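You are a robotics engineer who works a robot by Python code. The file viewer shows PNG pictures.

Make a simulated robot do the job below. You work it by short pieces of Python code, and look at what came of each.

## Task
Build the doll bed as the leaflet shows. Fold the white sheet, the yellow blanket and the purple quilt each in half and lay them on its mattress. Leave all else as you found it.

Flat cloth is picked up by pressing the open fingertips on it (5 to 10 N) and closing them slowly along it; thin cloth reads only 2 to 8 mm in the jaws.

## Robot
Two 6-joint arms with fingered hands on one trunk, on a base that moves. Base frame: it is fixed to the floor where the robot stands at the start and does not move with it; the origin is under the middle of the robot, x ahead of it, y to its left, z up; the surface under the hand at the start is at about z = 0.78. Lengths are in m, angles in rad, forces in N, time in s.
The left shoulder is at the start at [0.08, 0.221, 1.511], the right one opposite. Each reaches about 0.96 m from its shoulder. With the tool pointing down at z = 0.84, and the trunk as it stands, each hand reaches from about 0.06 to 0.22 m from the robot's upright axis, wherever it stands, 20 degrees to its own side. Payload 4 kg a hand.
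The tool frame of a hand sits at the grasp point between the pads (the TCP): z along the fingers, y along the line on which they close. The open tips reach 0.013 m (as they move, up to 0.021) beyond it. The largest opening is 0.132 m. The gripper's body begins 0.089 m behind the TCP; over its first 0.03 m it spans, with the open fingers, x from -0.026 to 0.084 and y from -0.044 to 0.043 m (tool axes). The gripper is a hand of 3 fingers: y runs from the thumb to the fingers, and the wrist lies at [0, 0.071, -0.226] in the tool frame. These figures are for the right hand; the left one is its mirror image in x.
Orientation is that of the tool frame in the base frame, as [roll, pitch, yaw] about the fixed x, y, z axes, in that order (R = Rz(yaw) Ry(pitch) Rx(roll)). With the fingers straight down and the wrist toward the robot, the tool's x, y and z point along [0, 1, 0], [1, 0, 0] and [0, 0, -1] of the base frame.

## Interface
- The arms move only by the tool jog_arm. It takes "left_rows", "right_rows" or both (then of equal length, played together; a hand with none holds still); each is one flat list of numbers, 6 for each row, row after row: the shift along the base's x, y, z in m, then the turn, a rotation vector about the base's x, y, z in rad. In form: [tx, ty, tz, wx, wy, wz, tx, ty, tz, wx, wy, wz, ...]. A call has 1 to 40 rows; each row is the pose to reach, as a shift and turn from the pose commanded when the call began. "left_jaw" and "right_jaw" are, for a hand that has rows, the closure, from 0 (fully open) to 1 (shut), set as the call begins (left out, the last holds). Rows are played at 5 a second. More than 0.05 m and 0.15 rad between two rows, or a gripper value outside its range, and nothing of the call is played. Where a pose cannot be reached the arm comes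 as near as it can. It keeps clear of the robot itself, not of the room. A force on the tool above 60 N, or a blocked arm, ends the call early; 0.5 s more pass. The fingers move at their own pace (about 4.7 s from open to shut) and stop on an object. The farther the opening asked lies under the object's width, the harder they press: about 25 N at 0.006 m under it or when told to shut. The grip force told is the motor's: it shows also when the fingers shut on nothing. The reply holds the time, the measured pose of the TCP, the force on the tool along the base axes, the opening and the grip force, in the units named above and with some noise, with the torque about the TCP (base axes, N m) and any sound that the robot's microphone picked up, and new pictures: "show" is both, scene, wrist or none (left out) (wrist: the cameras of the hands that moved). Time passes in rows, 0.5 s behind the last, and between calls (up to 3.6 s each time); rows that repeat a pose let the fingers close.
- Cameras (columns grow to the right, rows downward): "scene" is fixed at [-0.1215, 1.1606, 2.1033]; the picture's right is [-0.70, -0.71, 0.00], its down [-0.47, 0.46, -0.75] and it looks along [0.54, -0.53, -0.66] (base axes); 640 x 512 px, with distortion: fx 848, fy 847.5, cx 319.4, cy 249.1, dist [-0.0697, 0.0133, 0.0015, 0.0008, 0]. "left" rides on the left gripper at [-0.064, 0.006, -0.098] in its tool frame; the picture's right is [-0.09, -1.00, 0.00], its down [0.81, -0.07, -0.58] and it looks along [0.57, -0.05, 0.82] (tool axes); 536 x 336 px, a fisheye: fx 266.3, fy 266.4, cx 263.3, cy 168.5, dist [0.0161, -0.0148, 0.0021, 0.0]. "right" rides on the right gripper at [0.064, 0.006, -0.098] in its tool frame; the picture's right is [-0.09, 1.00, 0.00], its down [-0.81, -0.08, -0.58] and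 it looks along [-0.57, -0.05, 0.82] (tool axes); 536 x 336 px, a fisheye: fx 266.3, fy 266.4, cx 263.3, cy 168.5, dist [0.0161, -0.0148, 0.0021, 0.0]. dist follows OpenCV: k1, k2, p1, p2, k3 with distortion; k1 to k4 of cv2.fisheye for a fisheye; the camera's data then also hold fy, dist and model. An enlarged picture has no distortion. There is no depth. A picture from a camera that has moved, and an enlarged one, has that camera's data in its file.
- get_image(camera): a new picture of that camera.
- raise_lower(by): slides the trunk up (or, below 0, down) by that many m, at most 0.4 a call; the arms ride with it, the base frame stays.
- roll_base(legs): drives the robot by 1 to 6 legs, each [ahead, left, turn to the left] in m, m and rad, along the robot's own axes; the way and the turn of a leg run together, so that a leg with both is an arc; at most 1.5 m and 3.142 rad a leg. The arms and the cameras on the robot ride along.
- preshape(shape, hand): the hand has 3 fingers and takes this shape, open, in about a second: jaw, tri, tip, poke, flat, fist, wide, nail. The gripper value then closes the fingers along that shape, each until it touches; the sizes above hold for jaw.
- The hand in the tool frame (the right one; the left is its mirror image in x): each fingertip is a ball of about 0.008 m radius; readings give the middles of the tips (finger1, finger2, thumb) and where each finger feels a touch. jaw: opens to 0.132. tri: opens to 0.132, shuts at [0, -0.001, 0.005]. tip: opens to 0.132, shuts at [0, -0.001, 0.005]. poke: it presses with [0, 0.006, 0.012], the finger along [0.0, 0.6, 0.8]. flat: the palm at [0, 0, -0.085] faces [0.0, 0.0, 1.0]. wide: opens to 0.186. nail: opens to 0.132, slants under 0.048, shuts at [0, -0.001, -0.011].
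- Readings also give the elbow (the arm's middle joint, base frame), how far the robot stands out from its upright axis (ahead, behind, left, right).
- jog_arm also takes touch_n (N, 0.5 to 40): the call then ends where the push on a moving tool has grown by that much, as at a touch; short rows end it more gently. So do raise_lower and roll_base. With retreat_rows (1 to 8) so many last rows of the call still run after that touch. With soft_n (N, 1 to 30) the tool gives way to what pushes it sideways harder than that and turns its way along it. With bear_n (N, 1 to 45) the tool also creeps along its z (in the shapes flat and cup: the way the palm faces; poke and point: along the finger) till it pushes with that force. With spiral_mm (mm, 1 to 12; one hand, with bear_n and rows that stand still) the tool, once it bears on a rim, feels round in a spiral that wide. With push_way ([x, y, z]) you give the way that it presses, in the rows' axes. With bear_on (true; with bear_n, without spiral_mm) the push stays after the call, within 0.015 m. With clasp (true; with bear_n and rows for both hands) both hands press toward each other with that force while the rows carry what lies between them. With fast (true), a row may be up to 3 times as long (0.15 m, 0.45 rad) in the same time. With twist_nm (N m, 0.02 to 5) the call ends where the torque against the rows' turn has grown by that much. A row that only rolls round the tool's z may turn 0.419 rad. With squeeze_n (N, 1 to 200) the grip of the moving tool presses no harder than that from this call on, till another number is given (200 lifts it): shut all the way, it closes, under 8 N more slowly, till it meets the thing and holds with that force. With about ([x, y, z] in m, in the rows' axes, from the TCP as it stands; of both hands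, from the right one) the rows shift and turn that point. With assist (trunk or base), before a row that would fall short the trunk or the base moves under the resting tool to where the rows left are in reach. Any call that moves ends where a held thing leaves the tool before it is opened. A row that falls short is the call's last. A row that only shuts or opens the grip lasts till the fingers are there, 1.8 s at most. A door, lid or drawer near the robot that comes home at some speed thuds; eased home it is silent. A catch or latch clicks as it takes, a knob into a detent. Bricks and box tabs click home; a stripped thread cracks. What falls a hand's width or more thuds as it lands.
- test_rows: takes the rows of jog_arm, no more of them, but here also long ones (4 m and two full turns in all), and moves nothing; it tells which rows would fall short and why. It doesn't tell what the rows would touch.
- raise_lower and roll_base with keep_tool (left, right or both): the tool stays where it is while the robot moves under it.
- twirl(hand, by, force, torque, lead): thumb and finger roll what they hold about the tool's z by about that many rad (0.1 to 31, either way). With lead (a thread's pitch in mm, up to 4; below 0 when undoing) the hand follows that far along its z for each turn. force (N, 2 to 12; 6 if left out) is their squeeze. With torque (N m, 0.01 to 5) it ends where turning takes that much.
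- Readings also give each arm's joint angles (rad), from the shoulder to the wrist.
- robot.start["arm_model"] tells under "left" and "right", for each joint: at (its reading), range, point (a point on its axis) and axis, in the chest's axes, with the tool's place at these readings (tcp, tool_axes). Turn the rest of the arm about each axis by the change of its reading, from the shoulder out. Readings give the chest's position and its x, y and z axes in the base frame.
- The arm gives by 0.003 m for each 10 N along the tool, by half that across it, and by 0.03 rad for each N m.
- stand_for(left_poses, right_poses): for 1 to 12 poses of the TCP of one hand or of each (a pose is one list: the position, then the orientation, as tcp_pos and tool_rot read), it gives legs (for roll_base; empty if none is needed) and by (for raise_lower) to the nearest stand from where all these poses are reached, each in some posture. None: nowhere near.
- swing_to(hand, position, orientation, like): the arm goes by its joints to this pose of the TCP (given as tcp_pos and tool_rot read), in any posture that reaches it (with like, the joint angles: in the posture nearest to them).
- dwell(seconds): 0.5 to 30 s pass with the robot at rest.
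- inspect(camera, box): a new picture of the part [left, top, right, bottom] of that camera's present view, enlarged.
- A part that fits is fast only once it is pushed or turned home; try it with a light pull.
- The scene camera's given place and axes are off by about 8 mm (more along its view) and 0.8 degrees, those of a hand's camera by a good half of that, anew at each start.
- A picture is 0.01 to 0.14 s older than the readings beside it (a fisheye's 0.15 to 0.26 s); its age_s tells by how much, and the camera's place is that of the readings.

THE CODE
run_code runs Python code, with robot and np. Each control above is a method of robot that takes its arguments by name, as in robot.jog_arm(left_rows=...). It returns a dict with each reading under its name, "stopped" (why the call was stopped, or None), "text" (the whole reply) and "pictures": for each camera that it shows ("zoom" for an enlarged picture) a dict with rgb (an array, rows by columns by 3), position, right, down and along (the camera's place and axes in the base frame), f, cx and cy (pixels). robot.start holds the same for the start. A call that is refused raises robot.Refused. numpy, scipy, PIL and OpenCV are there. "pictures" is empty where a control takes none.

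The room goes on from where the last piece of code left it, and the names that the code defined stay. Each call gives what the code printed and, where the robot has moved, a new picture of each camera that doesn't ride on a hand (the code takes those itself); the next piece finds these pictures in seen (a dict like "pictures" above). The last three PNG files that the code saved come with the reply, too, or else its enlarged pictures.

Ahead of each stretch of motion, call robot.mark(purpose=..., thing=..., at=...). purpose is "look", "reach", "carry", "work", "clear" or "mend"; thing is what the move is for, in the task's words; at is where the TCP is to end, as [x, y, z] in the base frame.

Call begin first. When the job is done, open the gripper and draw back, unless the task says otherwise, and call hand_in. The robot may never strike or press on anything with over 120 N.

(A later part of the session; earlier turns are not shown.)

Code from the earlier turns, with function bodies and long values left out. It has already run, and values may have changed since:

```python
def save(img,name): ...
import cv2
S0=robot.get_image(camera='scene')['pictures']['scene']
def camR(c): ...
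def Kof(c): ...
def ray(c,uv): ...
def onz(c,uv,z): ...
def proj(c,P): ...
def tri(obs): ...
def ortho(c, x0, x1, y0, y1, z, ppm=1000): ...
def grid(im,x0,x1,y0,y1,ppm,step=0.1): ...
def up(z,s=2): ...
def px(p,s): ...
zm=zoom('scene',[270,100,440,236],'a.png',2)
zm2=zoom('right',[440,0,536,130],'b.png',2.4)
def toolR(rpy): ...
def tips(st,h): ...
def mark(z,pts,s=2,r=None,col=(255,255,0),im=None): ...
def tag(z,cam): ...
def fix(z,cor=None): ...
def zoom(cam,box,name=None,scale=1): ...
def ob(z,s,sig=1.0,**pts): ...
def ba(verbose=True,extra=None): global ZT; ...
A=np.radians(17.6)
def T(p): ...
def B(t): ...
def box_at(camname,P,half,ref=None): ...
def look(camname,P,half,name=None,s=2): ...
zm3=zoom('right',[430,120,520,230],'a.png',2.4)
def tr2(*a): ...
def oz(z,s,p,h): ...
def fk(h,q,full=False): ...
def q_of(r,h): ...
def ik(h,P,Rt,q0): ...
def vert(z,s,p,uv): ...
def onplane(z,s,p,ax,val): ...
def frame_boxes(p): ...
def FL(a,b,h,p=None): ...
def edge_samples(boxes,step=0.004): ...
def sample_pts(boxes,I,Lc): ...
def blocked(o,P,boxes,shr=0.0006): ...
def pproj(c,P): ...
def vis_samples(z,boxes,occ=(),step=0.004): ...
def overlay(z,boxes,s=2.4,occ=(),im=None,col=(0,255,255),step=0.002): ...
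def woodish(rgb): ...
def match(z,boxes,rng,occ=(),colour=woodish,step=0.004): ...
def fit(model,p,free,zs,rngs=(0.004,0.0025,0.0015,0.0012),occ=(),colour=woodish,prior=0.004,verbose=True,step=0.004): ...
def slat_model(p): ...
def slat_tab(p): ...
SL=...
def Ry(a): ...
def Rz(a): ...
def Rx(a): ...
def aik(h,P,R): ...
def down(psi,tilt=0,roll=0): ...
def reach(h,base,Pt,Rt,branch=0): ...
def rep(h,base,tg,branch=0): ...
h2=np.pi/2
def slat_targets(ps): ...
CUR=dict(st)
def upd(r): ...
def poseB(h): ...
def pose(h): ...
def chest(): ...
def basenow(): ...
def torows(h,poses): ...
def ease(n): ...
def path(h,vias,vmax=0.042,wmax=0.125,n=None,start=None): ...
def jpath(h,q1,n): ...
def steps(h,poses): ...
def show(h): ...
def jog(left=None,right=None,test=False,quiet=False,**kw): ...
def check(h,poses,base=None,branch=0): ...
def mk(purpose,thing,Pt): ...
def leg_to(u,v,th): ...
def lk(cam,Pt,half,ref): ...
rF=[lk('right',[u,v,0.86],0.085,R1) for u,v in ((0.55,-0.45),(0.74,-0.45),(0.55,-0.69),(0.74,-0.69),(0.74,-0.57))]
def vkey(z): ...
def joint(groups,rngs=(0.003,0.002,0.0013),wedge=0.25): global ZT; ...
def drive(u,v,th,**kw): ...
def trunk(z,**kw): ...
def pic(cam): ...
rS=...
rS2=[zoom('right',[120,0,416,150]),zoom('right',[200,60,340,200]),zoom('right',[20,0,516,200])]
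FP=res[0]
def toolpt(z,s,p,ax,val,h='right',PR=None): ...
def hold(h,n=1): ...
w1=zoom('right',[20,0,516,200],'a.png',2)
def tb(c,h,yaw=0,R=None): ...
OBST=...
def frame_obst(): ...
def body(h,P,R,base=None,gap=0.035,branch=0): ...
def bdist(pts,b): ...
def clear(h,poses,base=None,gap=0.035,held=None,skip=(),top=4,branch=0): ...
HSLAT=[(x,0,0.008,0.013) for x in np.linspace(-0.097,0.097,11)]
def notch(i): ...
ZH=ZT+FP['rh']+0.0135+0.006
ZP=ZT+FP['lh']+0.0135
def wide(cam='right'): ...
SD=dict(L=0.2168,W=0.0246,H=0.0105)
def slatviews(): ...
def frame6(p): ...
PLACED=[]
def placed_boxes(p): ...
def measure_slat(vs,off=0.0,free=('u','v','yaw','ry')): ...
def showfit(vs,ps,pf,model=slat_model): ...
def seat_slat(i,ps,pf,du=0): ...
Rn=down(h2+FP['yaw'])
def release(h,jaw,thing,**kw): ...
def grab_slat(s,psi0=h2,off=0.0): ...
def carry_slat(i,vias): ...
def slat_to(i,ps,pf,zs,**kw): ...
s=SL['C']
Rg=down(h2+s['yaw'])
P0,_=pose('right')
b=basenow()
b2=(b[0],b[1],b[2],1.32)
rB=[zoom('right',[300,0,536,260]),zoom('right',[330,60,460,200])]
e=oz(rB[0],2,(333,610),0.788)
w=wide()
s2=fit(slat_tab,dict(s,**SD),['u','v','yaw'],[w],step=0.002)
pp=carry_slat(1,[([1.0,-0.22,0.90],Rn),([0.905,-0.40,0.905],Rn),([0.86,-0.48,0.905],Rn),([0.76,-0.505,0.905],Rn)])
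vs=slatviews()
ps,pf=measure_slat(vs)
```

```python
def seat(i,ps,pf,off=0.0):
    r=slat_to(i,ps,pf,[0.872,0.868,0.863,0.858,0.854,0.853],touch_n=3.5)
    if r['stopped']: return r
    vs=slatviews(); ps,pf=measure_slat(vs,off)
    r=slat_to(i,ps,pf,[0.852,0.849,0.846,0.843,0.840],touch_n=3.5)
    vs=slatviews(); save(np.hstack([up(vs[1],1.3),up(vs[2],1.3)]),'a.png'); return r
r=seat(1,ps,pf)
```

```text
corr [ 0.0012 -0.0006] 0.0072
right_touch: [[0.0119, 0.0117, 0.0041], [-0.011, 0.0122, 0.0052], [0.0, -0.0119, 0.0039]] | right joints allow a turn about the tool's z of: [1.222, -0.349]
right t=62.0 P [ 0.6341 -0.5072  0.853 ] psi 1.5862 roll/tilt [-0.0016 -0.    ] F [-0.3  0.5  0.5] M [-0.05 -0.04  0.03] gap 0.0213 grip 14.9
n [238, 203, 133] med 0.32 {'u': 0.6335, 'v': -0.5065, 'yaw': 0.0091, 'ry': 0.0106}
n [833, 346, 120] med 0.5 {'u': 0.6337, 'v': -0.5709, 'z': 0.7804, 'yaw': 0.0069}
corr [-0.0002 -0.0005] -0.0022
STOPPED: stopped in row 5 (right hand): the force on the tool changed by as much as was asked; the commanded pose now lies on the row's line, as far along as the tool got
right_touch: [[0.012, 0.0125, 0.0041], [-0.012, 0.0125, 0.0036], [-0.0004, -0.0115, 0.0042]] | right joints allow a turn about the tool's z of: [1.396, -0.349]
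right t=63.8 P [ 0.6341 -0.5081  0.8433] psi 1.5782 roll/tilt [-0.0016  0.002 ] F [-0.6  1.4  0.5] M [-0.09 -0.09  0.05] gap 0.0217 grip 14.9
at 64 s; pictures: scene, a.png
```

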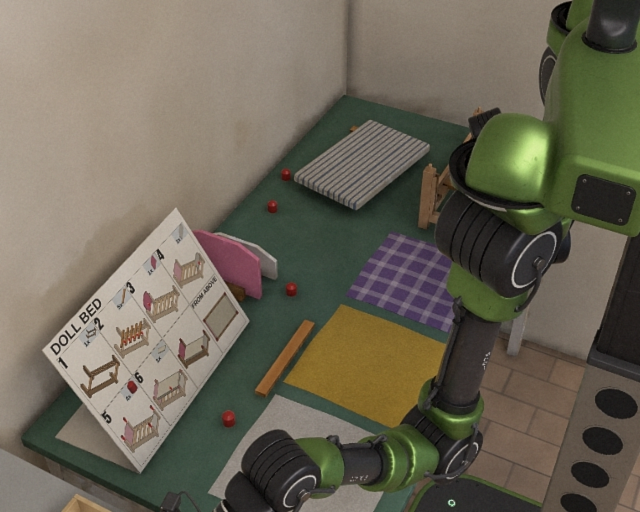

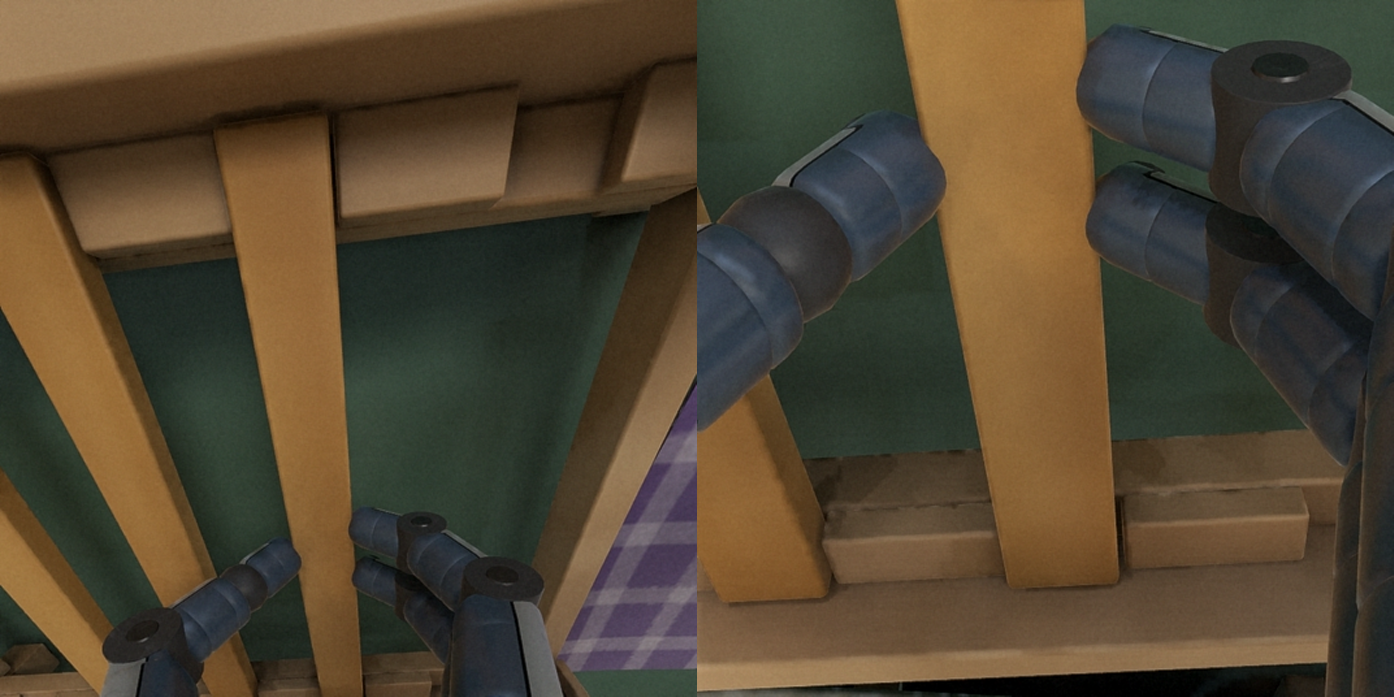

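```python
release('right',0.755,'slat'); PLACED.append(1)
s=SL['D']; Rg=down(h2+s['yaw']); P0,_=pose('right')
pp=path('right',[(P0+[0.003,0,0.045],None),([0.65,-0.45,0.93],None),([0.67,-0.32,0.94],down(h2+0.15)),([0.78,-0.02,0.90],down(h2+1.15)),([s['u'],s['v']-0.01,0.85],Rg),([s['u'],s['v'],0.83],Rg),([s['u'],s['v'],0.808],Rg)])
check('right',pp); clear('right',pp,top=5); jog(right=pp,test=True)
```

```text
left_mean force: [-0.17, -0.41, -6.31] | right_mean force: [-0.53, 0.51, 0.69] | right joints allow a turn about the tool's z of: [1.396, -0.349]
right t=65.0 P [ 0.6338 -0.5078  0.8431] psi 1.5782 roll/tilt [-0.0016  0.002 ] F [-0.4  0.1  0.4] M [ 0.02 -0.08  0.01] gap 0.0318 grip 0.1
right rows 22 min margin 0.27 min elbow z 1.03
  clear: [('postFL', 'finger', 0.042, 7), ('postNL', 'fore', 0.051, 0), ('postNL', 'cam', 0.059, 4), ('postFL', 'palm', 0.067, 5), ('leaflet', 'finger', 0.078, 21)]
every row is in reach
right fingertips at the last pose, as now bent (base frame): [[0.733, 0.362, 0.803], [0.726, 0.385, 0.803], [0.775, 0.389, 0.804]]
at 65 s; pictures: scene
```

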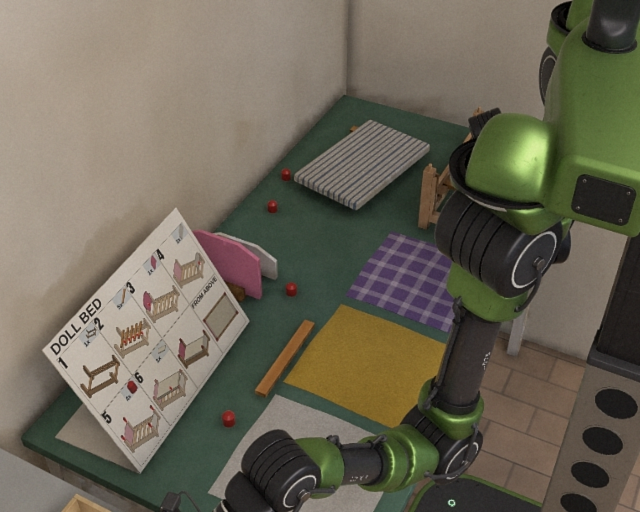

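```python
mk('reach','slat',[s['u'],s['v'],0.794])
r=jog(right=pp)
w=wide(); s2=fit(slat_tab,dict(s,**SD),['u','v','yaw'],[w],step=0.002); save(overlay(w,slat_tab(s2),2),'a.png')
w2=zoom('right',[200,40,400,220],'b.png',2)
```

```text
right joints allow a turn about the tool's z of: [1.745, -0.349]
right t=70.0 P [0.8309 0.1364 0.8079] psi -3.1240 roll/tilt [-0.0016 -0.004 ] F [-0.  -0.1  1.2] M [0.03 0.02 0.02] gap 0.0325 grip 0.1
n [237] med 0.1 {'u': 0.8293, 'v': 0.1359, 'yaw': 1.5904}
at 70 s; pictures: scene, a.png, b.png
```

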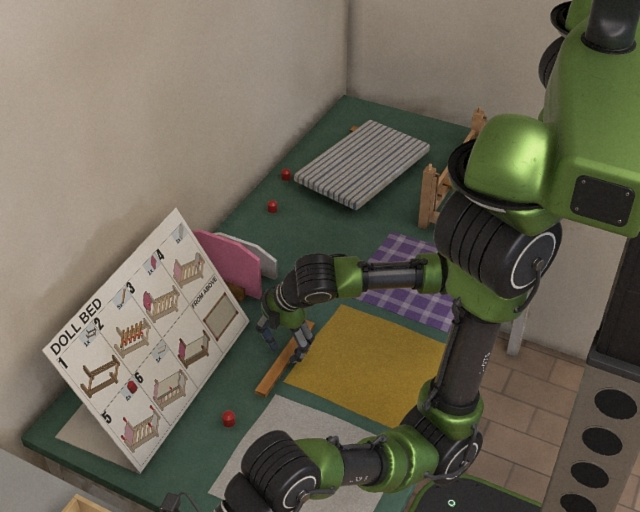

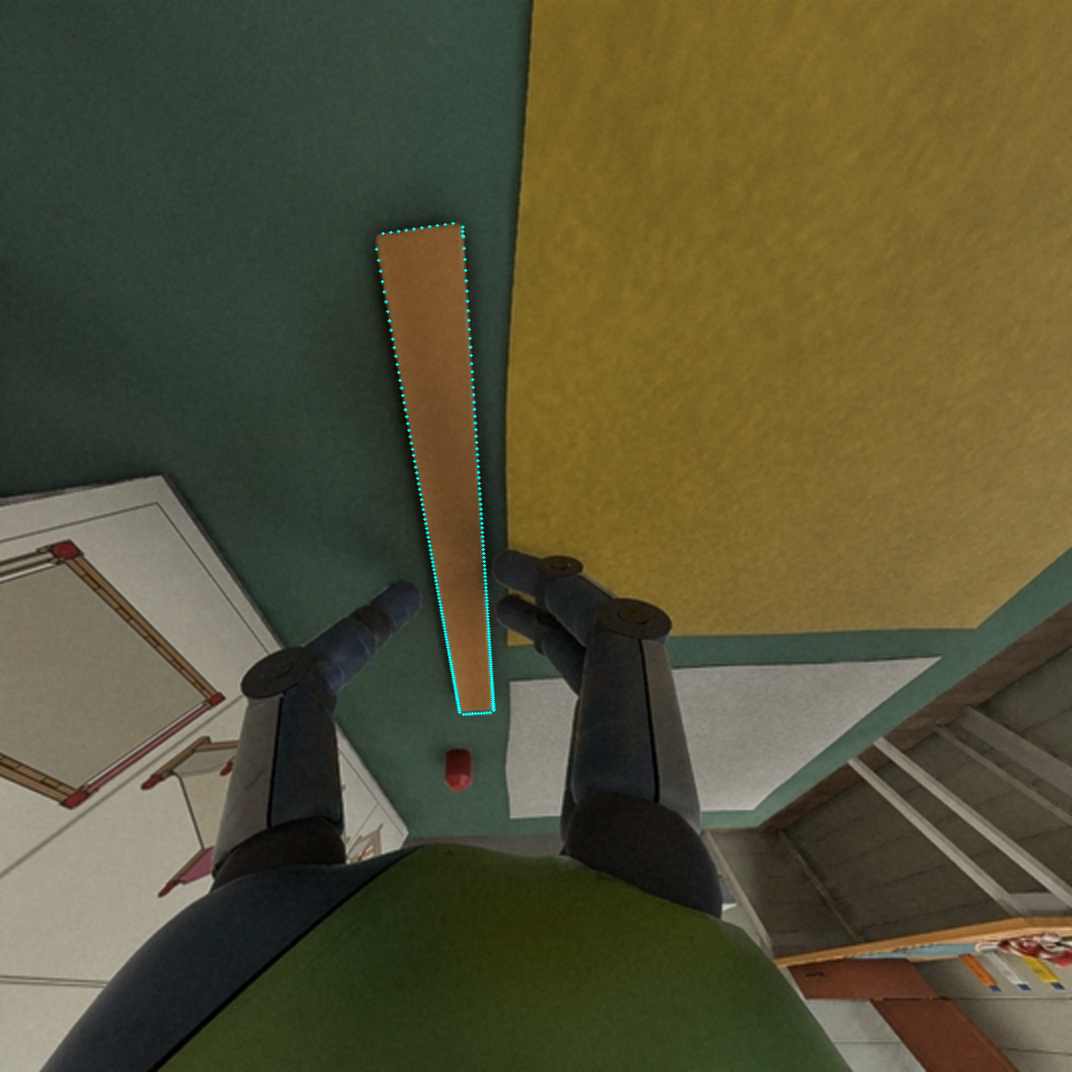

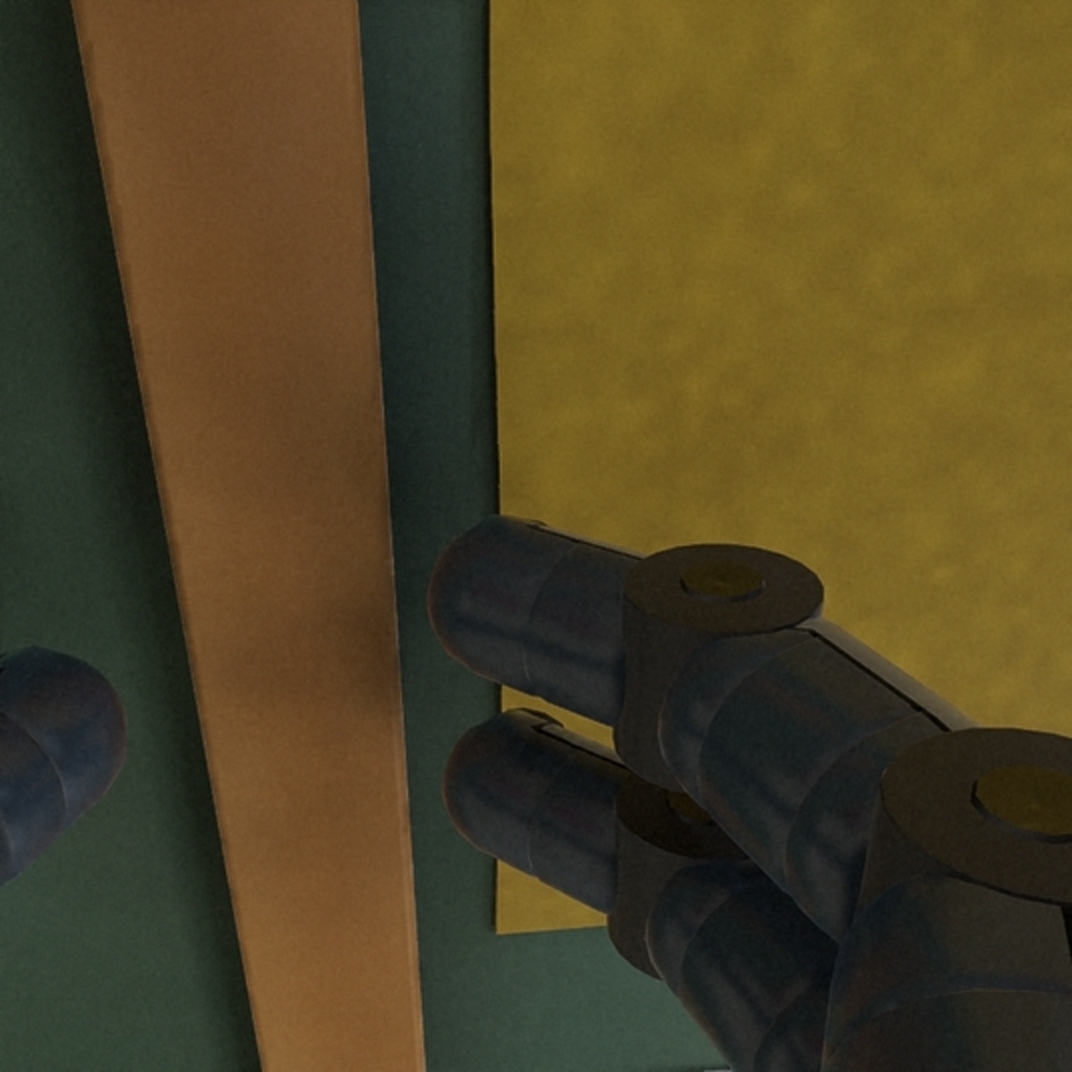

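```python
print(oz(w2,2,(497,480),0.782))
s3=dict(s2); s3['u']=0.8305
r=grab_slat(s3)
assert 0.018<CUR['right_finger_gap']<0.025
P0,R0_=pose('right'); n=notch(0)
pp=path('right',[(P0+[0,0,0.045],None),([0.79,0.02,0.92],down(h2+1.15)),([0.68,-0.24,1.0],down(h2+0.15)),([0.64,-0.35,1.008],Rn),([n[0],-0.425,1.003],Rn),([n[0],n[1]-0.002,0.96],Rn),([n[0],n[1],0.90],Rn),([n[0],n[1],ZH],Rn)])
check('right',pp); clear('right',pp,held=HSLAT,top=6); jog(right=pp,test=True)
w=wide(); save(up(w,1.5),'a.png')
```

```text
[0.8054 0.1213 0.782 ]
STOPPED: stopped in row 4 (right hand): the force on the tool changed by as much as was asked; the commanded pose now lies on the row's line, as far along as the tool got
right joints allow a turn about the tool's z of: [1.92, -0.349]
right t=71.6 P [0.8312 0.1368 0.794 ] psi -3.1170 roll/tilt [0.0016 0.005 ] F [0.2 0.2 1.1] M [-0.04  0.05  0.  ] gap 0.0333 grip 0.0
left_mean force: [-0.66, -0.39, -6.06] | right_mean force: [0.03, 0.54, 1.9] | right_touch: [[0.0117, 0.0133, 0.0051], [-0.0107, 0.0136, 0.0043], [0.0004, -0.0106, 0.0024]] | right joints allow a turn about the tool's z of: [1.92, -0.349]
right t=73.1 P [0.8304 0.1358 0.7935] psi -3.1170 roll/tilt [0.0004 0.005 ] F [-0.2  0.6  0.7] M [-0.07 -0.06 -0.01] gap 0.0224 grip 15.5
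right rows 23 min margin 0.10 min elbow z 1.03
  clear: [('railF', 'held', 0.004, 22), ('railN', 'held', 0.004, 22), ('postFL', 'held', 0.008, 17), ('postNL', 'held', 0.008, 17), ('postNL', 'cam', 0.021, 22), ('postFL', 'palm', 0.064, 22)]
every row is in reach
right fingertips at the last pose, as now bent (base frame): [[0.72, -0.217, 0.869], [0.743, -0.209, 0.869], [0.743, -0.247, 0.871]]
at 73 s; pictures: scene, a.png
```

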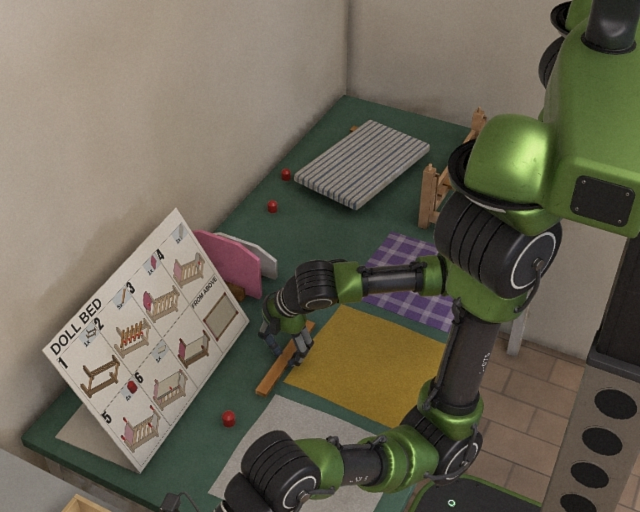

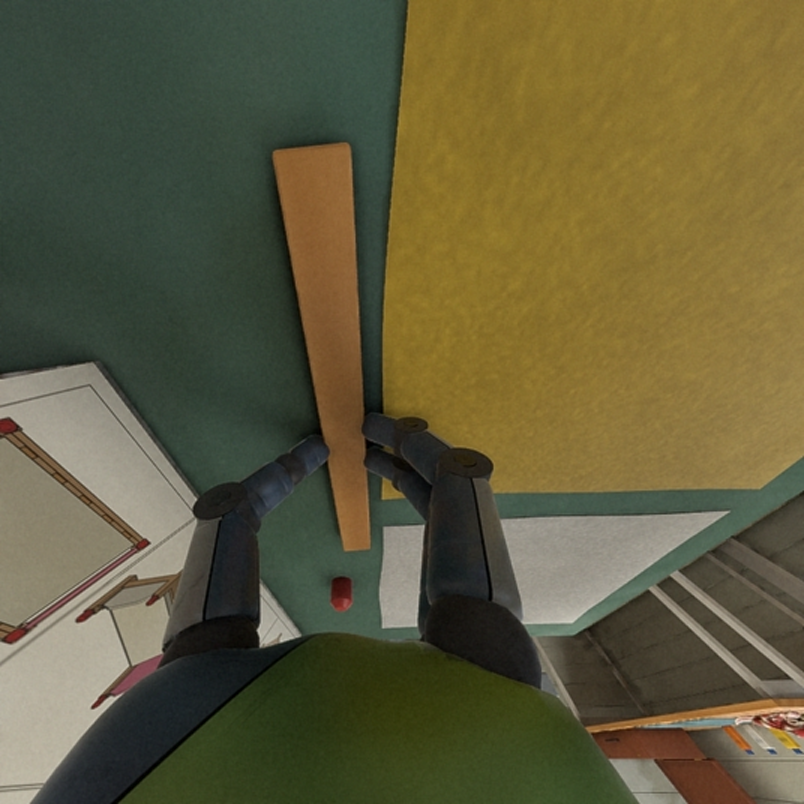

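```python
mk('carry','slat',[n[0],n[1],ZP])
r=jog(right=pp)
vs=slatviews(); ps,pf=measure_slat(vs); showfit(vs[:1],ps,pf); print(T(FL(0,2*FP['npitch'],0,pf)))
```

```text
right_touch: [[0.0123, 0.0125, 0.0049], [-0.0115, 0.0123, 0.0053], [-0.0003, -0.0119, 0.0039]] | right joints allow a turn about the tool's z of: [1.047, -0.349]
right t=78.3 P [ 0.633  -0.4432  0.8741] psi 1.5792 roll/tilt [ 0.0016 -0.002 ] F [0.4 0.1 0.2] M [0.   0.07 0.01] gap 0.0203 grip 14.9
n [344, 305, 186] med 0.36 {'u': 0.6321, 'v': -0.4428, 'yaw': 0.0033, 'ry': -0.0206}
n [784, 405, 157] med 0.44 {'u': 0.6334, 'v': -0.5711, 'z': 0.7798, 'yaw': 0.0059}
[ 0.6326 -0.4431  0.7798]
at 78 s; pictures: scene, a.png
```

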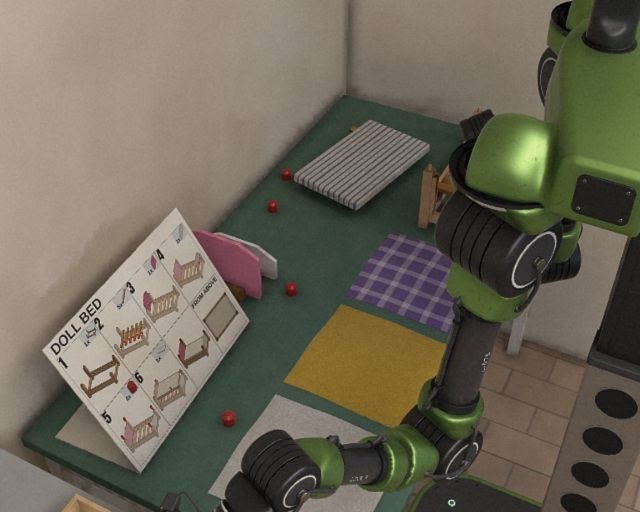

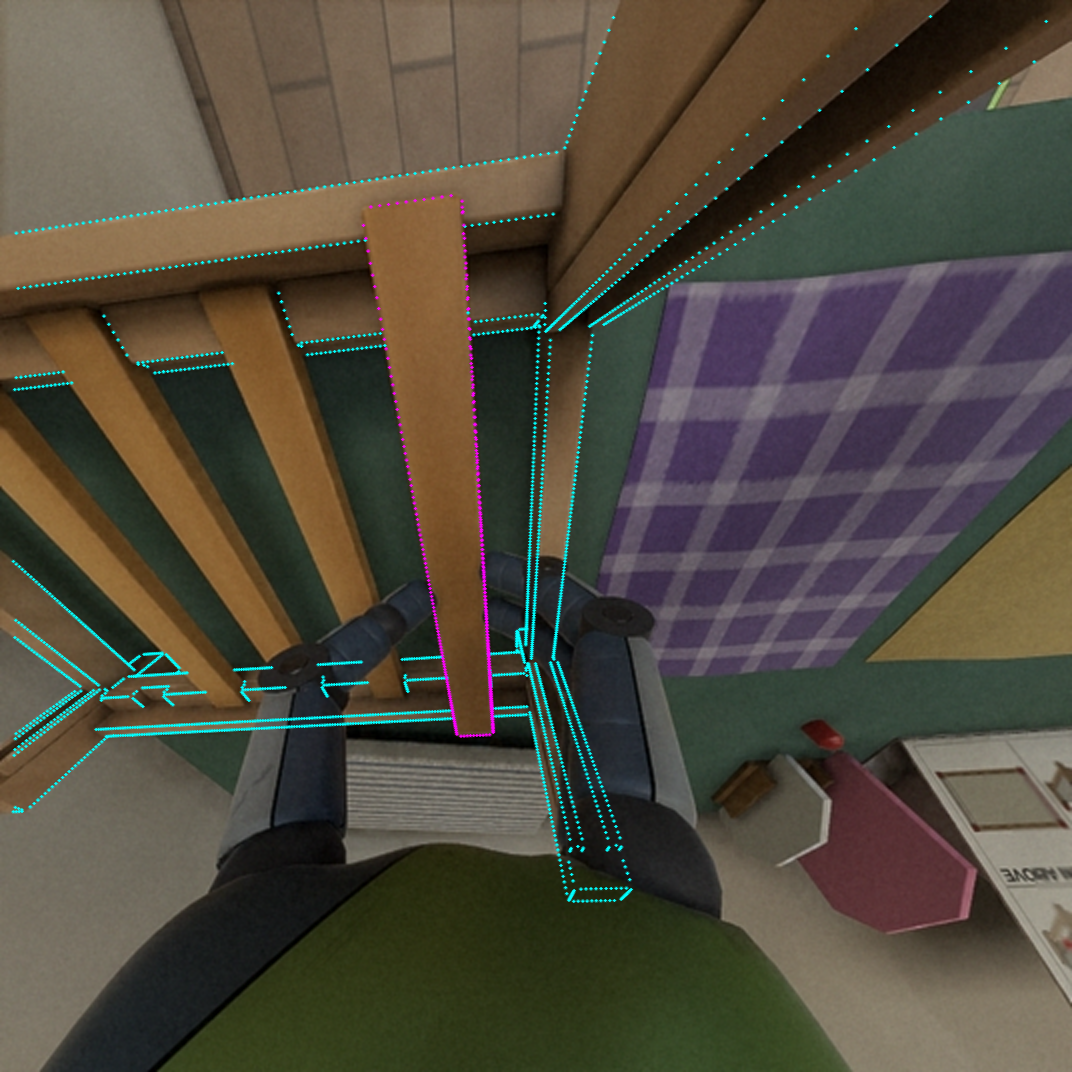

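```python
def slat_to(i,ps,pf,zs,**kw):
    P,R=pose('right'); n=T(FL(0,(2-i)*FP['npitch'],0,pf))
    dR=Rz(pf['yaw']-ps['yaw'])@Ry(-ps['ry'] if abs(ps['ry'])>0.012 else 0); c=np.array([ps['u'],ps['v'],ps['z']])
    Pn=np.array([n[0],n[1],ps['z']])+dR@(P-c)
    print('corr',(Pn-P),round(pf['yaw']-ps['yaw'],4))
    return jog(right=[(np.r_[Pn[:2],z],dR@R) for z in zs],**kw)
r=seat(0,ps,pf)
```

```text
corr [ 0.0007 -0.0003 -0.    ] 0.0027
right_touch: [[0.013, 0.0117, 0.0053], [-0.0101, 0.0122, 0.0046], [-0.0002, -0.0117, 0.004]] | right joints allow a turn about the tool's z of: [1.047, -0.524]
right t=79.8 P [ 0.6338 -0.4438  0.8536] psi 1.5792 roll/tilt [0.0016 0.019 ] F [0.  0.4 0.3] M [-0.06  0.02  0.02] gap 0.0203 grip 15.4
n [344, 303, 186] med 0.37 {'u': 0.6326, 'v': -0.4436, 'yaw': 0.0031, 'ry': -0.0017}
n [691, 330, 164] med 0.5 {'u': 0.6335, 'v': -0.5713, 'z': 0.7793, 'yaw': 0.0058}
corr [0.0001 0.0003 0.    ] 0.0027
STOPPED: stopped in row 5 (right hand): the force on the tool changed by as much as was asked; the commanded pose now lies on the row's line, as far along as the tool got
right_touch: [[0.0116, 0.0118, 0.0043], [-0.0109, 0.0123, 0.0049], [-0.0001, -0.0122, 0.004]] | right joints allow a turn about the tool's z of: [1.222, -0.524]
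right t=81.6 P [ 0.6343 -0.4437  0.8435] psi 1.5782 roll/tilt [0.0016 0.019 ] F [0.4 0.8 1.9] M [-0.03  0.06  0.  ] gap 0.0203 grip 14.9
at 82 s; pictures: scene, a.png
```

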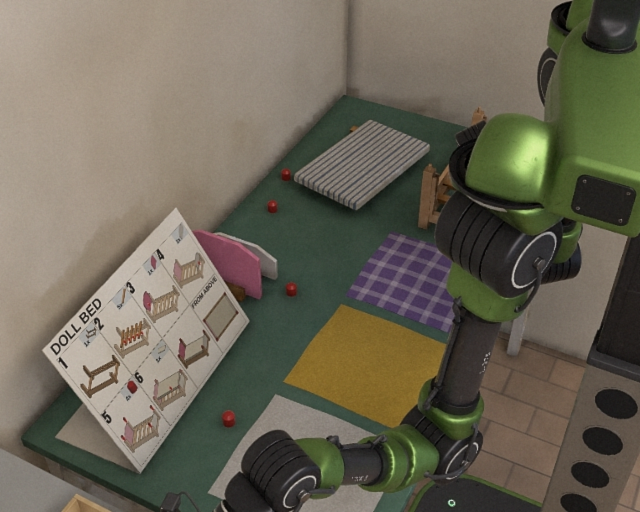

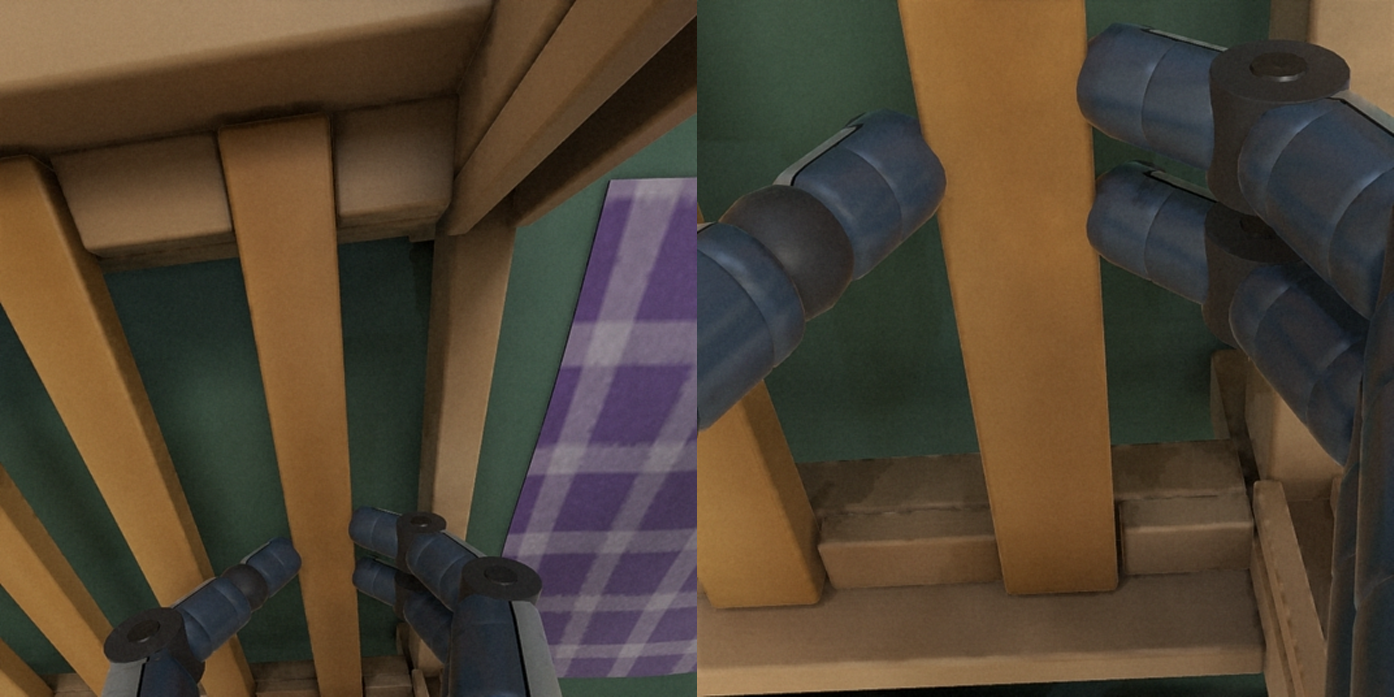

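```python
def mat_model(p): return [(B([p['u'],p['v'],p['z']]),np.array([p['W'],p['L'],p['H']])/2,Rz(A+p['yaw']))]
def anycol(rgb): return np.ones(rgb.shape[:-1],bool)
def matcol(rgb):
    r,g,b=[rgb[...,k].astype(float) for k in range(3)]
    return (r>0.8*g)&(r<1.2*g)&(g>60)
MP=dict(u=0.962,v=-0.516,z=0.817,yaw=-0.19,W=0.203,L=0.332,H=0.02)
zMs=lk('scene',[0.962,-0.516,0.81],0.17,S0)
RND=0.0015
MP=fit(mat_model,MP,['u','v','z','yaw','W','L','H'],[zMs,zm,zm2,zm3,rS[2],rS2[2],rF[3]],colour=matcol,rngs=(0.006,0.004,0.002))
RND=0.0004
SL['E']=fit(slat_tab,dict(SL['E'],**SD),['u','v','yaw'],[zMs,rF[3],rS[2]],occ=mat_model(MP),step=0.002)
im=overlay(zMs,mat_model(MP),2); save(overlay(zMs,slat_tab(SL['E']),2,im=im,col=(255,0,255)),'a.png')
im=overlay(rF[3],mat_model(MP),2); save(overlay(rF[3],slat_tab(SL['E']),2,im=im,col=(255,0,255)),'b.png')
Rm=Rz(MP['yaw'])
print([ (np.array([MP['u'],MP['v'],0])+Rm@[a*MP['W']/2,b*MP['L']/2,0])[:2] for a in(-1,1) for b in (-1,1)])
```

```text
n [] med 0.0 {'u': 0.962, 'v': -0.516, 'z': 0.817, 'yaw': -0.19, 'W': 0.203, 'L': 0.332, 'H': 0.02}
n [29, 99, 37] med 0.33 {'u': 0.9732, 'v': -0.6877, 'yaw': 0.006}
[array([ 0.831 , -0.6598]), array([ 0.8937, -0.3338]), array([ 1.0303, -0.6982]), array([ 1.093 , -0.3722])]
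at 82 s; pictures: a.png, b.png
```

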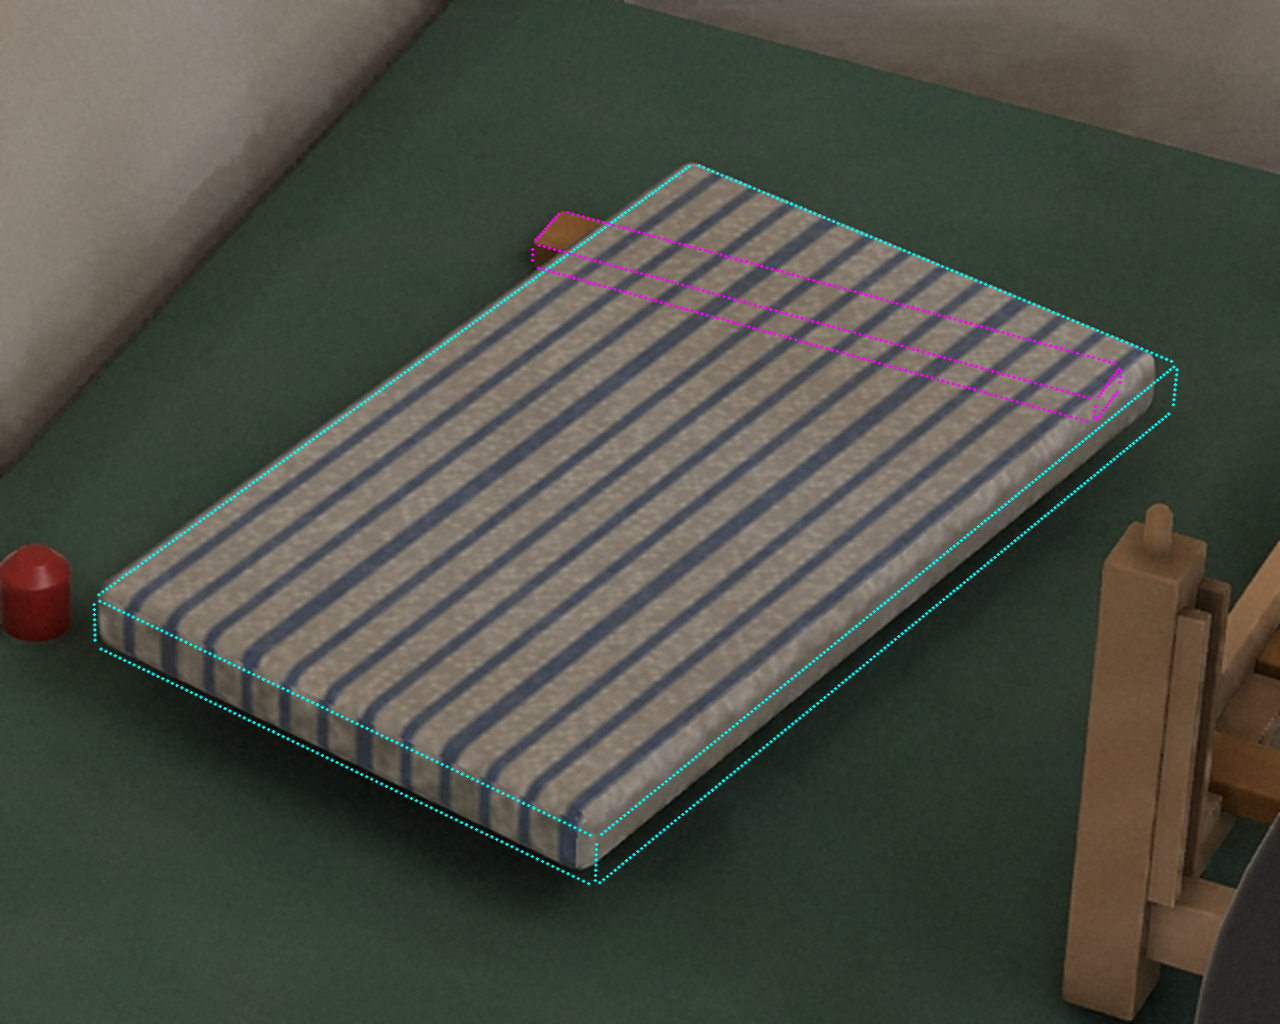

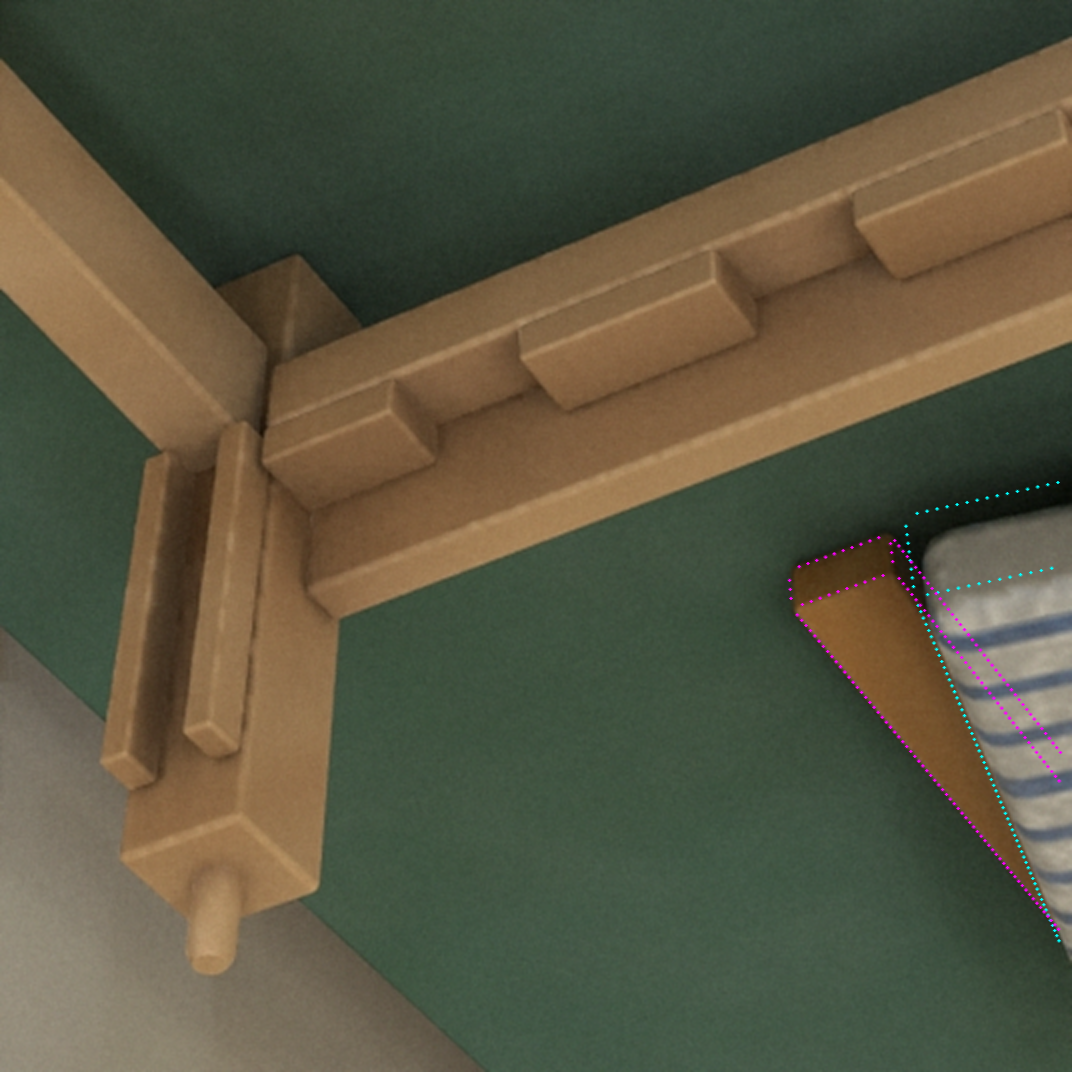

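```python
_blocked=blocked
def blocked(o,P,boxes,shr=None): return _blocked(o,P,boxes,RND+0.0002)
MP=dict(u=0.965,v=-0.517,z=0.818,yaw=-0.185,W=0.198,L=0.33,H=0.02)
RND=0.0015
MP=fit(mat_model,MP,['u','v','z','yaw','W','L','H'],[zMs,zm,zm2,zm3,rS[2],rS2[2],rF[3],w1],colour=matcol,rngs=(0.005,0.003,0.002))
im=overlay(zMs,mat_model(MP),2); save(im,'a.png')
RND=0.0004
Rm=Rz(MP['yaw'])
print([ (np.array([MP['u'],MP['v'],0])+Rm@[a*MP['W']/2,b*MP['L']/2,0])[:2] for a in(-1,1) for b in (-1,1)])
OBST['mattress']=tb([MP['u'],MP['v'],MP['z']],[MP['W']/2,MP['L']/2,MP['H']/2],MP['yaw'])
```

```text
n [377, 280, 194, 124, 339, 202, 46, 126] med 0.94 {'u': 0.9647, 'v': -0.5164, 'z': 0.8189, 'yaw': -0.1909, 'W': 0.2033, 'L': 0.3346, 'H': 0.0192}
[array([ 0.8332, -0.6614]), array([ 0.8967, -0.3329]), array([ 1.0328, -0.7   ]), array([ 1.0963, -0.3715])]
at 82 s; pictures: a.png
```

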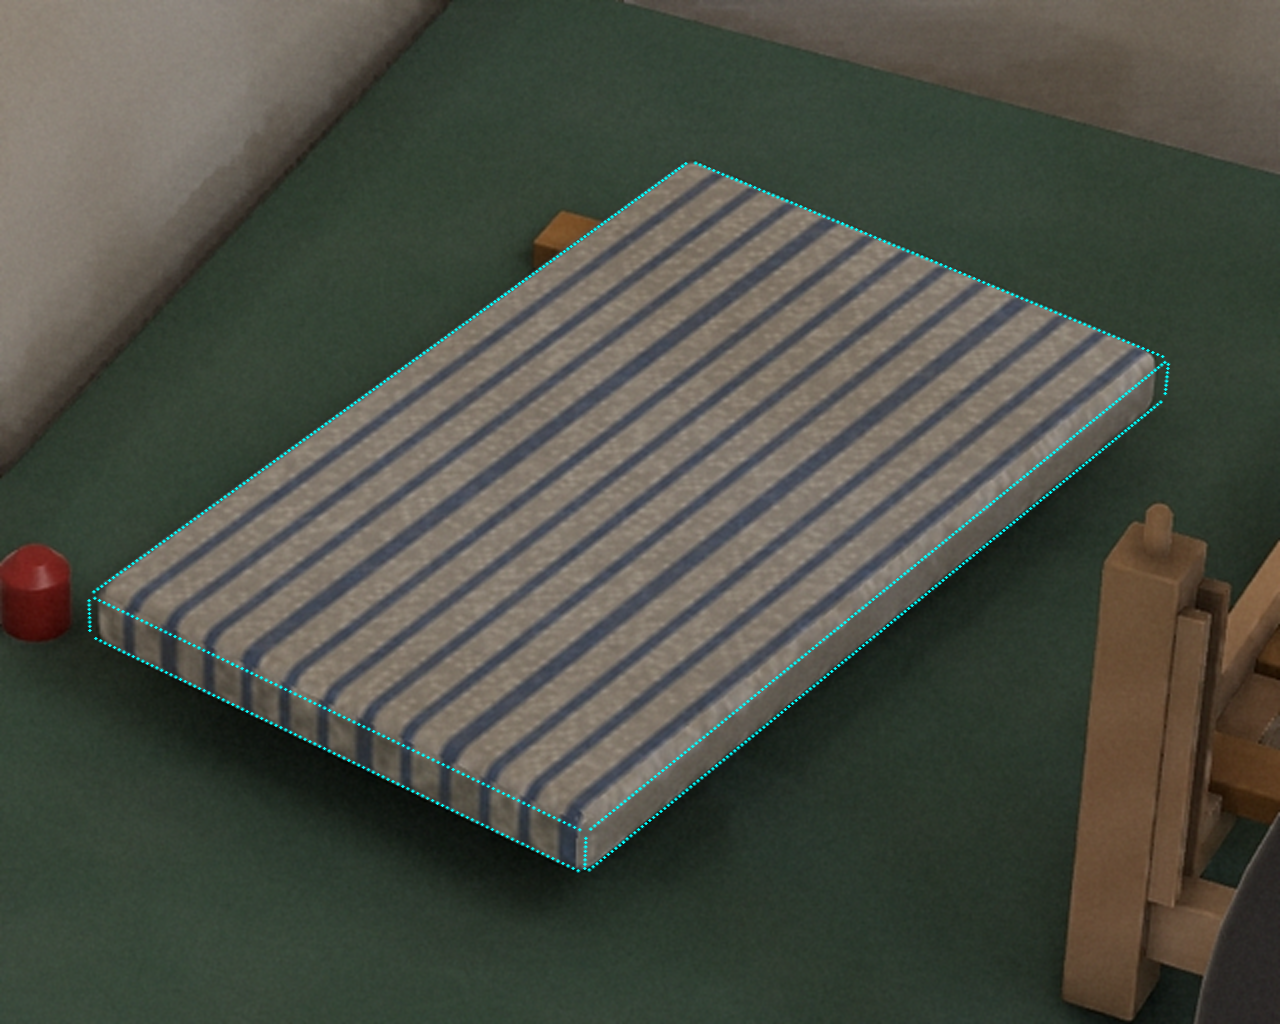

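```python
L1_=pic('left'); print(T(L1_['position']),T(L1_['along']),T(L1_['right']))
wl=zoom('left',[0,0,536,336],'a.png',2)
Sx=pic('scene'); im=up(Sx,2).copy(); b=basenow()
def cb(x,y,z): return B(np.array([b[0],b[1],b[3]])+Rz(b[2])@[x,y,z])
for x in (0,0.1,0.2):
  for z in (0.2,0.1,0,-0.1,-0.2,-0.3):
    uv=(proj(fix(Sx),cb(x,0.1,z))+0.5)*2; cv2.circle(im,(int(uv[0]),int(uv[1])),3,(255,255,0),-1); cv2.putText(im,f'{x},{z}',(int(uv[0])+4,int(uv[1])),0,0.4,(255,255,0),1)
save(im,'b.png')
```

```text
[0.6595 0.7285 1.1754] [-0.1885  0.981   0.0459] [ 0.1347  0.0722 -0.9882]
at 82 s; pictures: a.png, b.png
```

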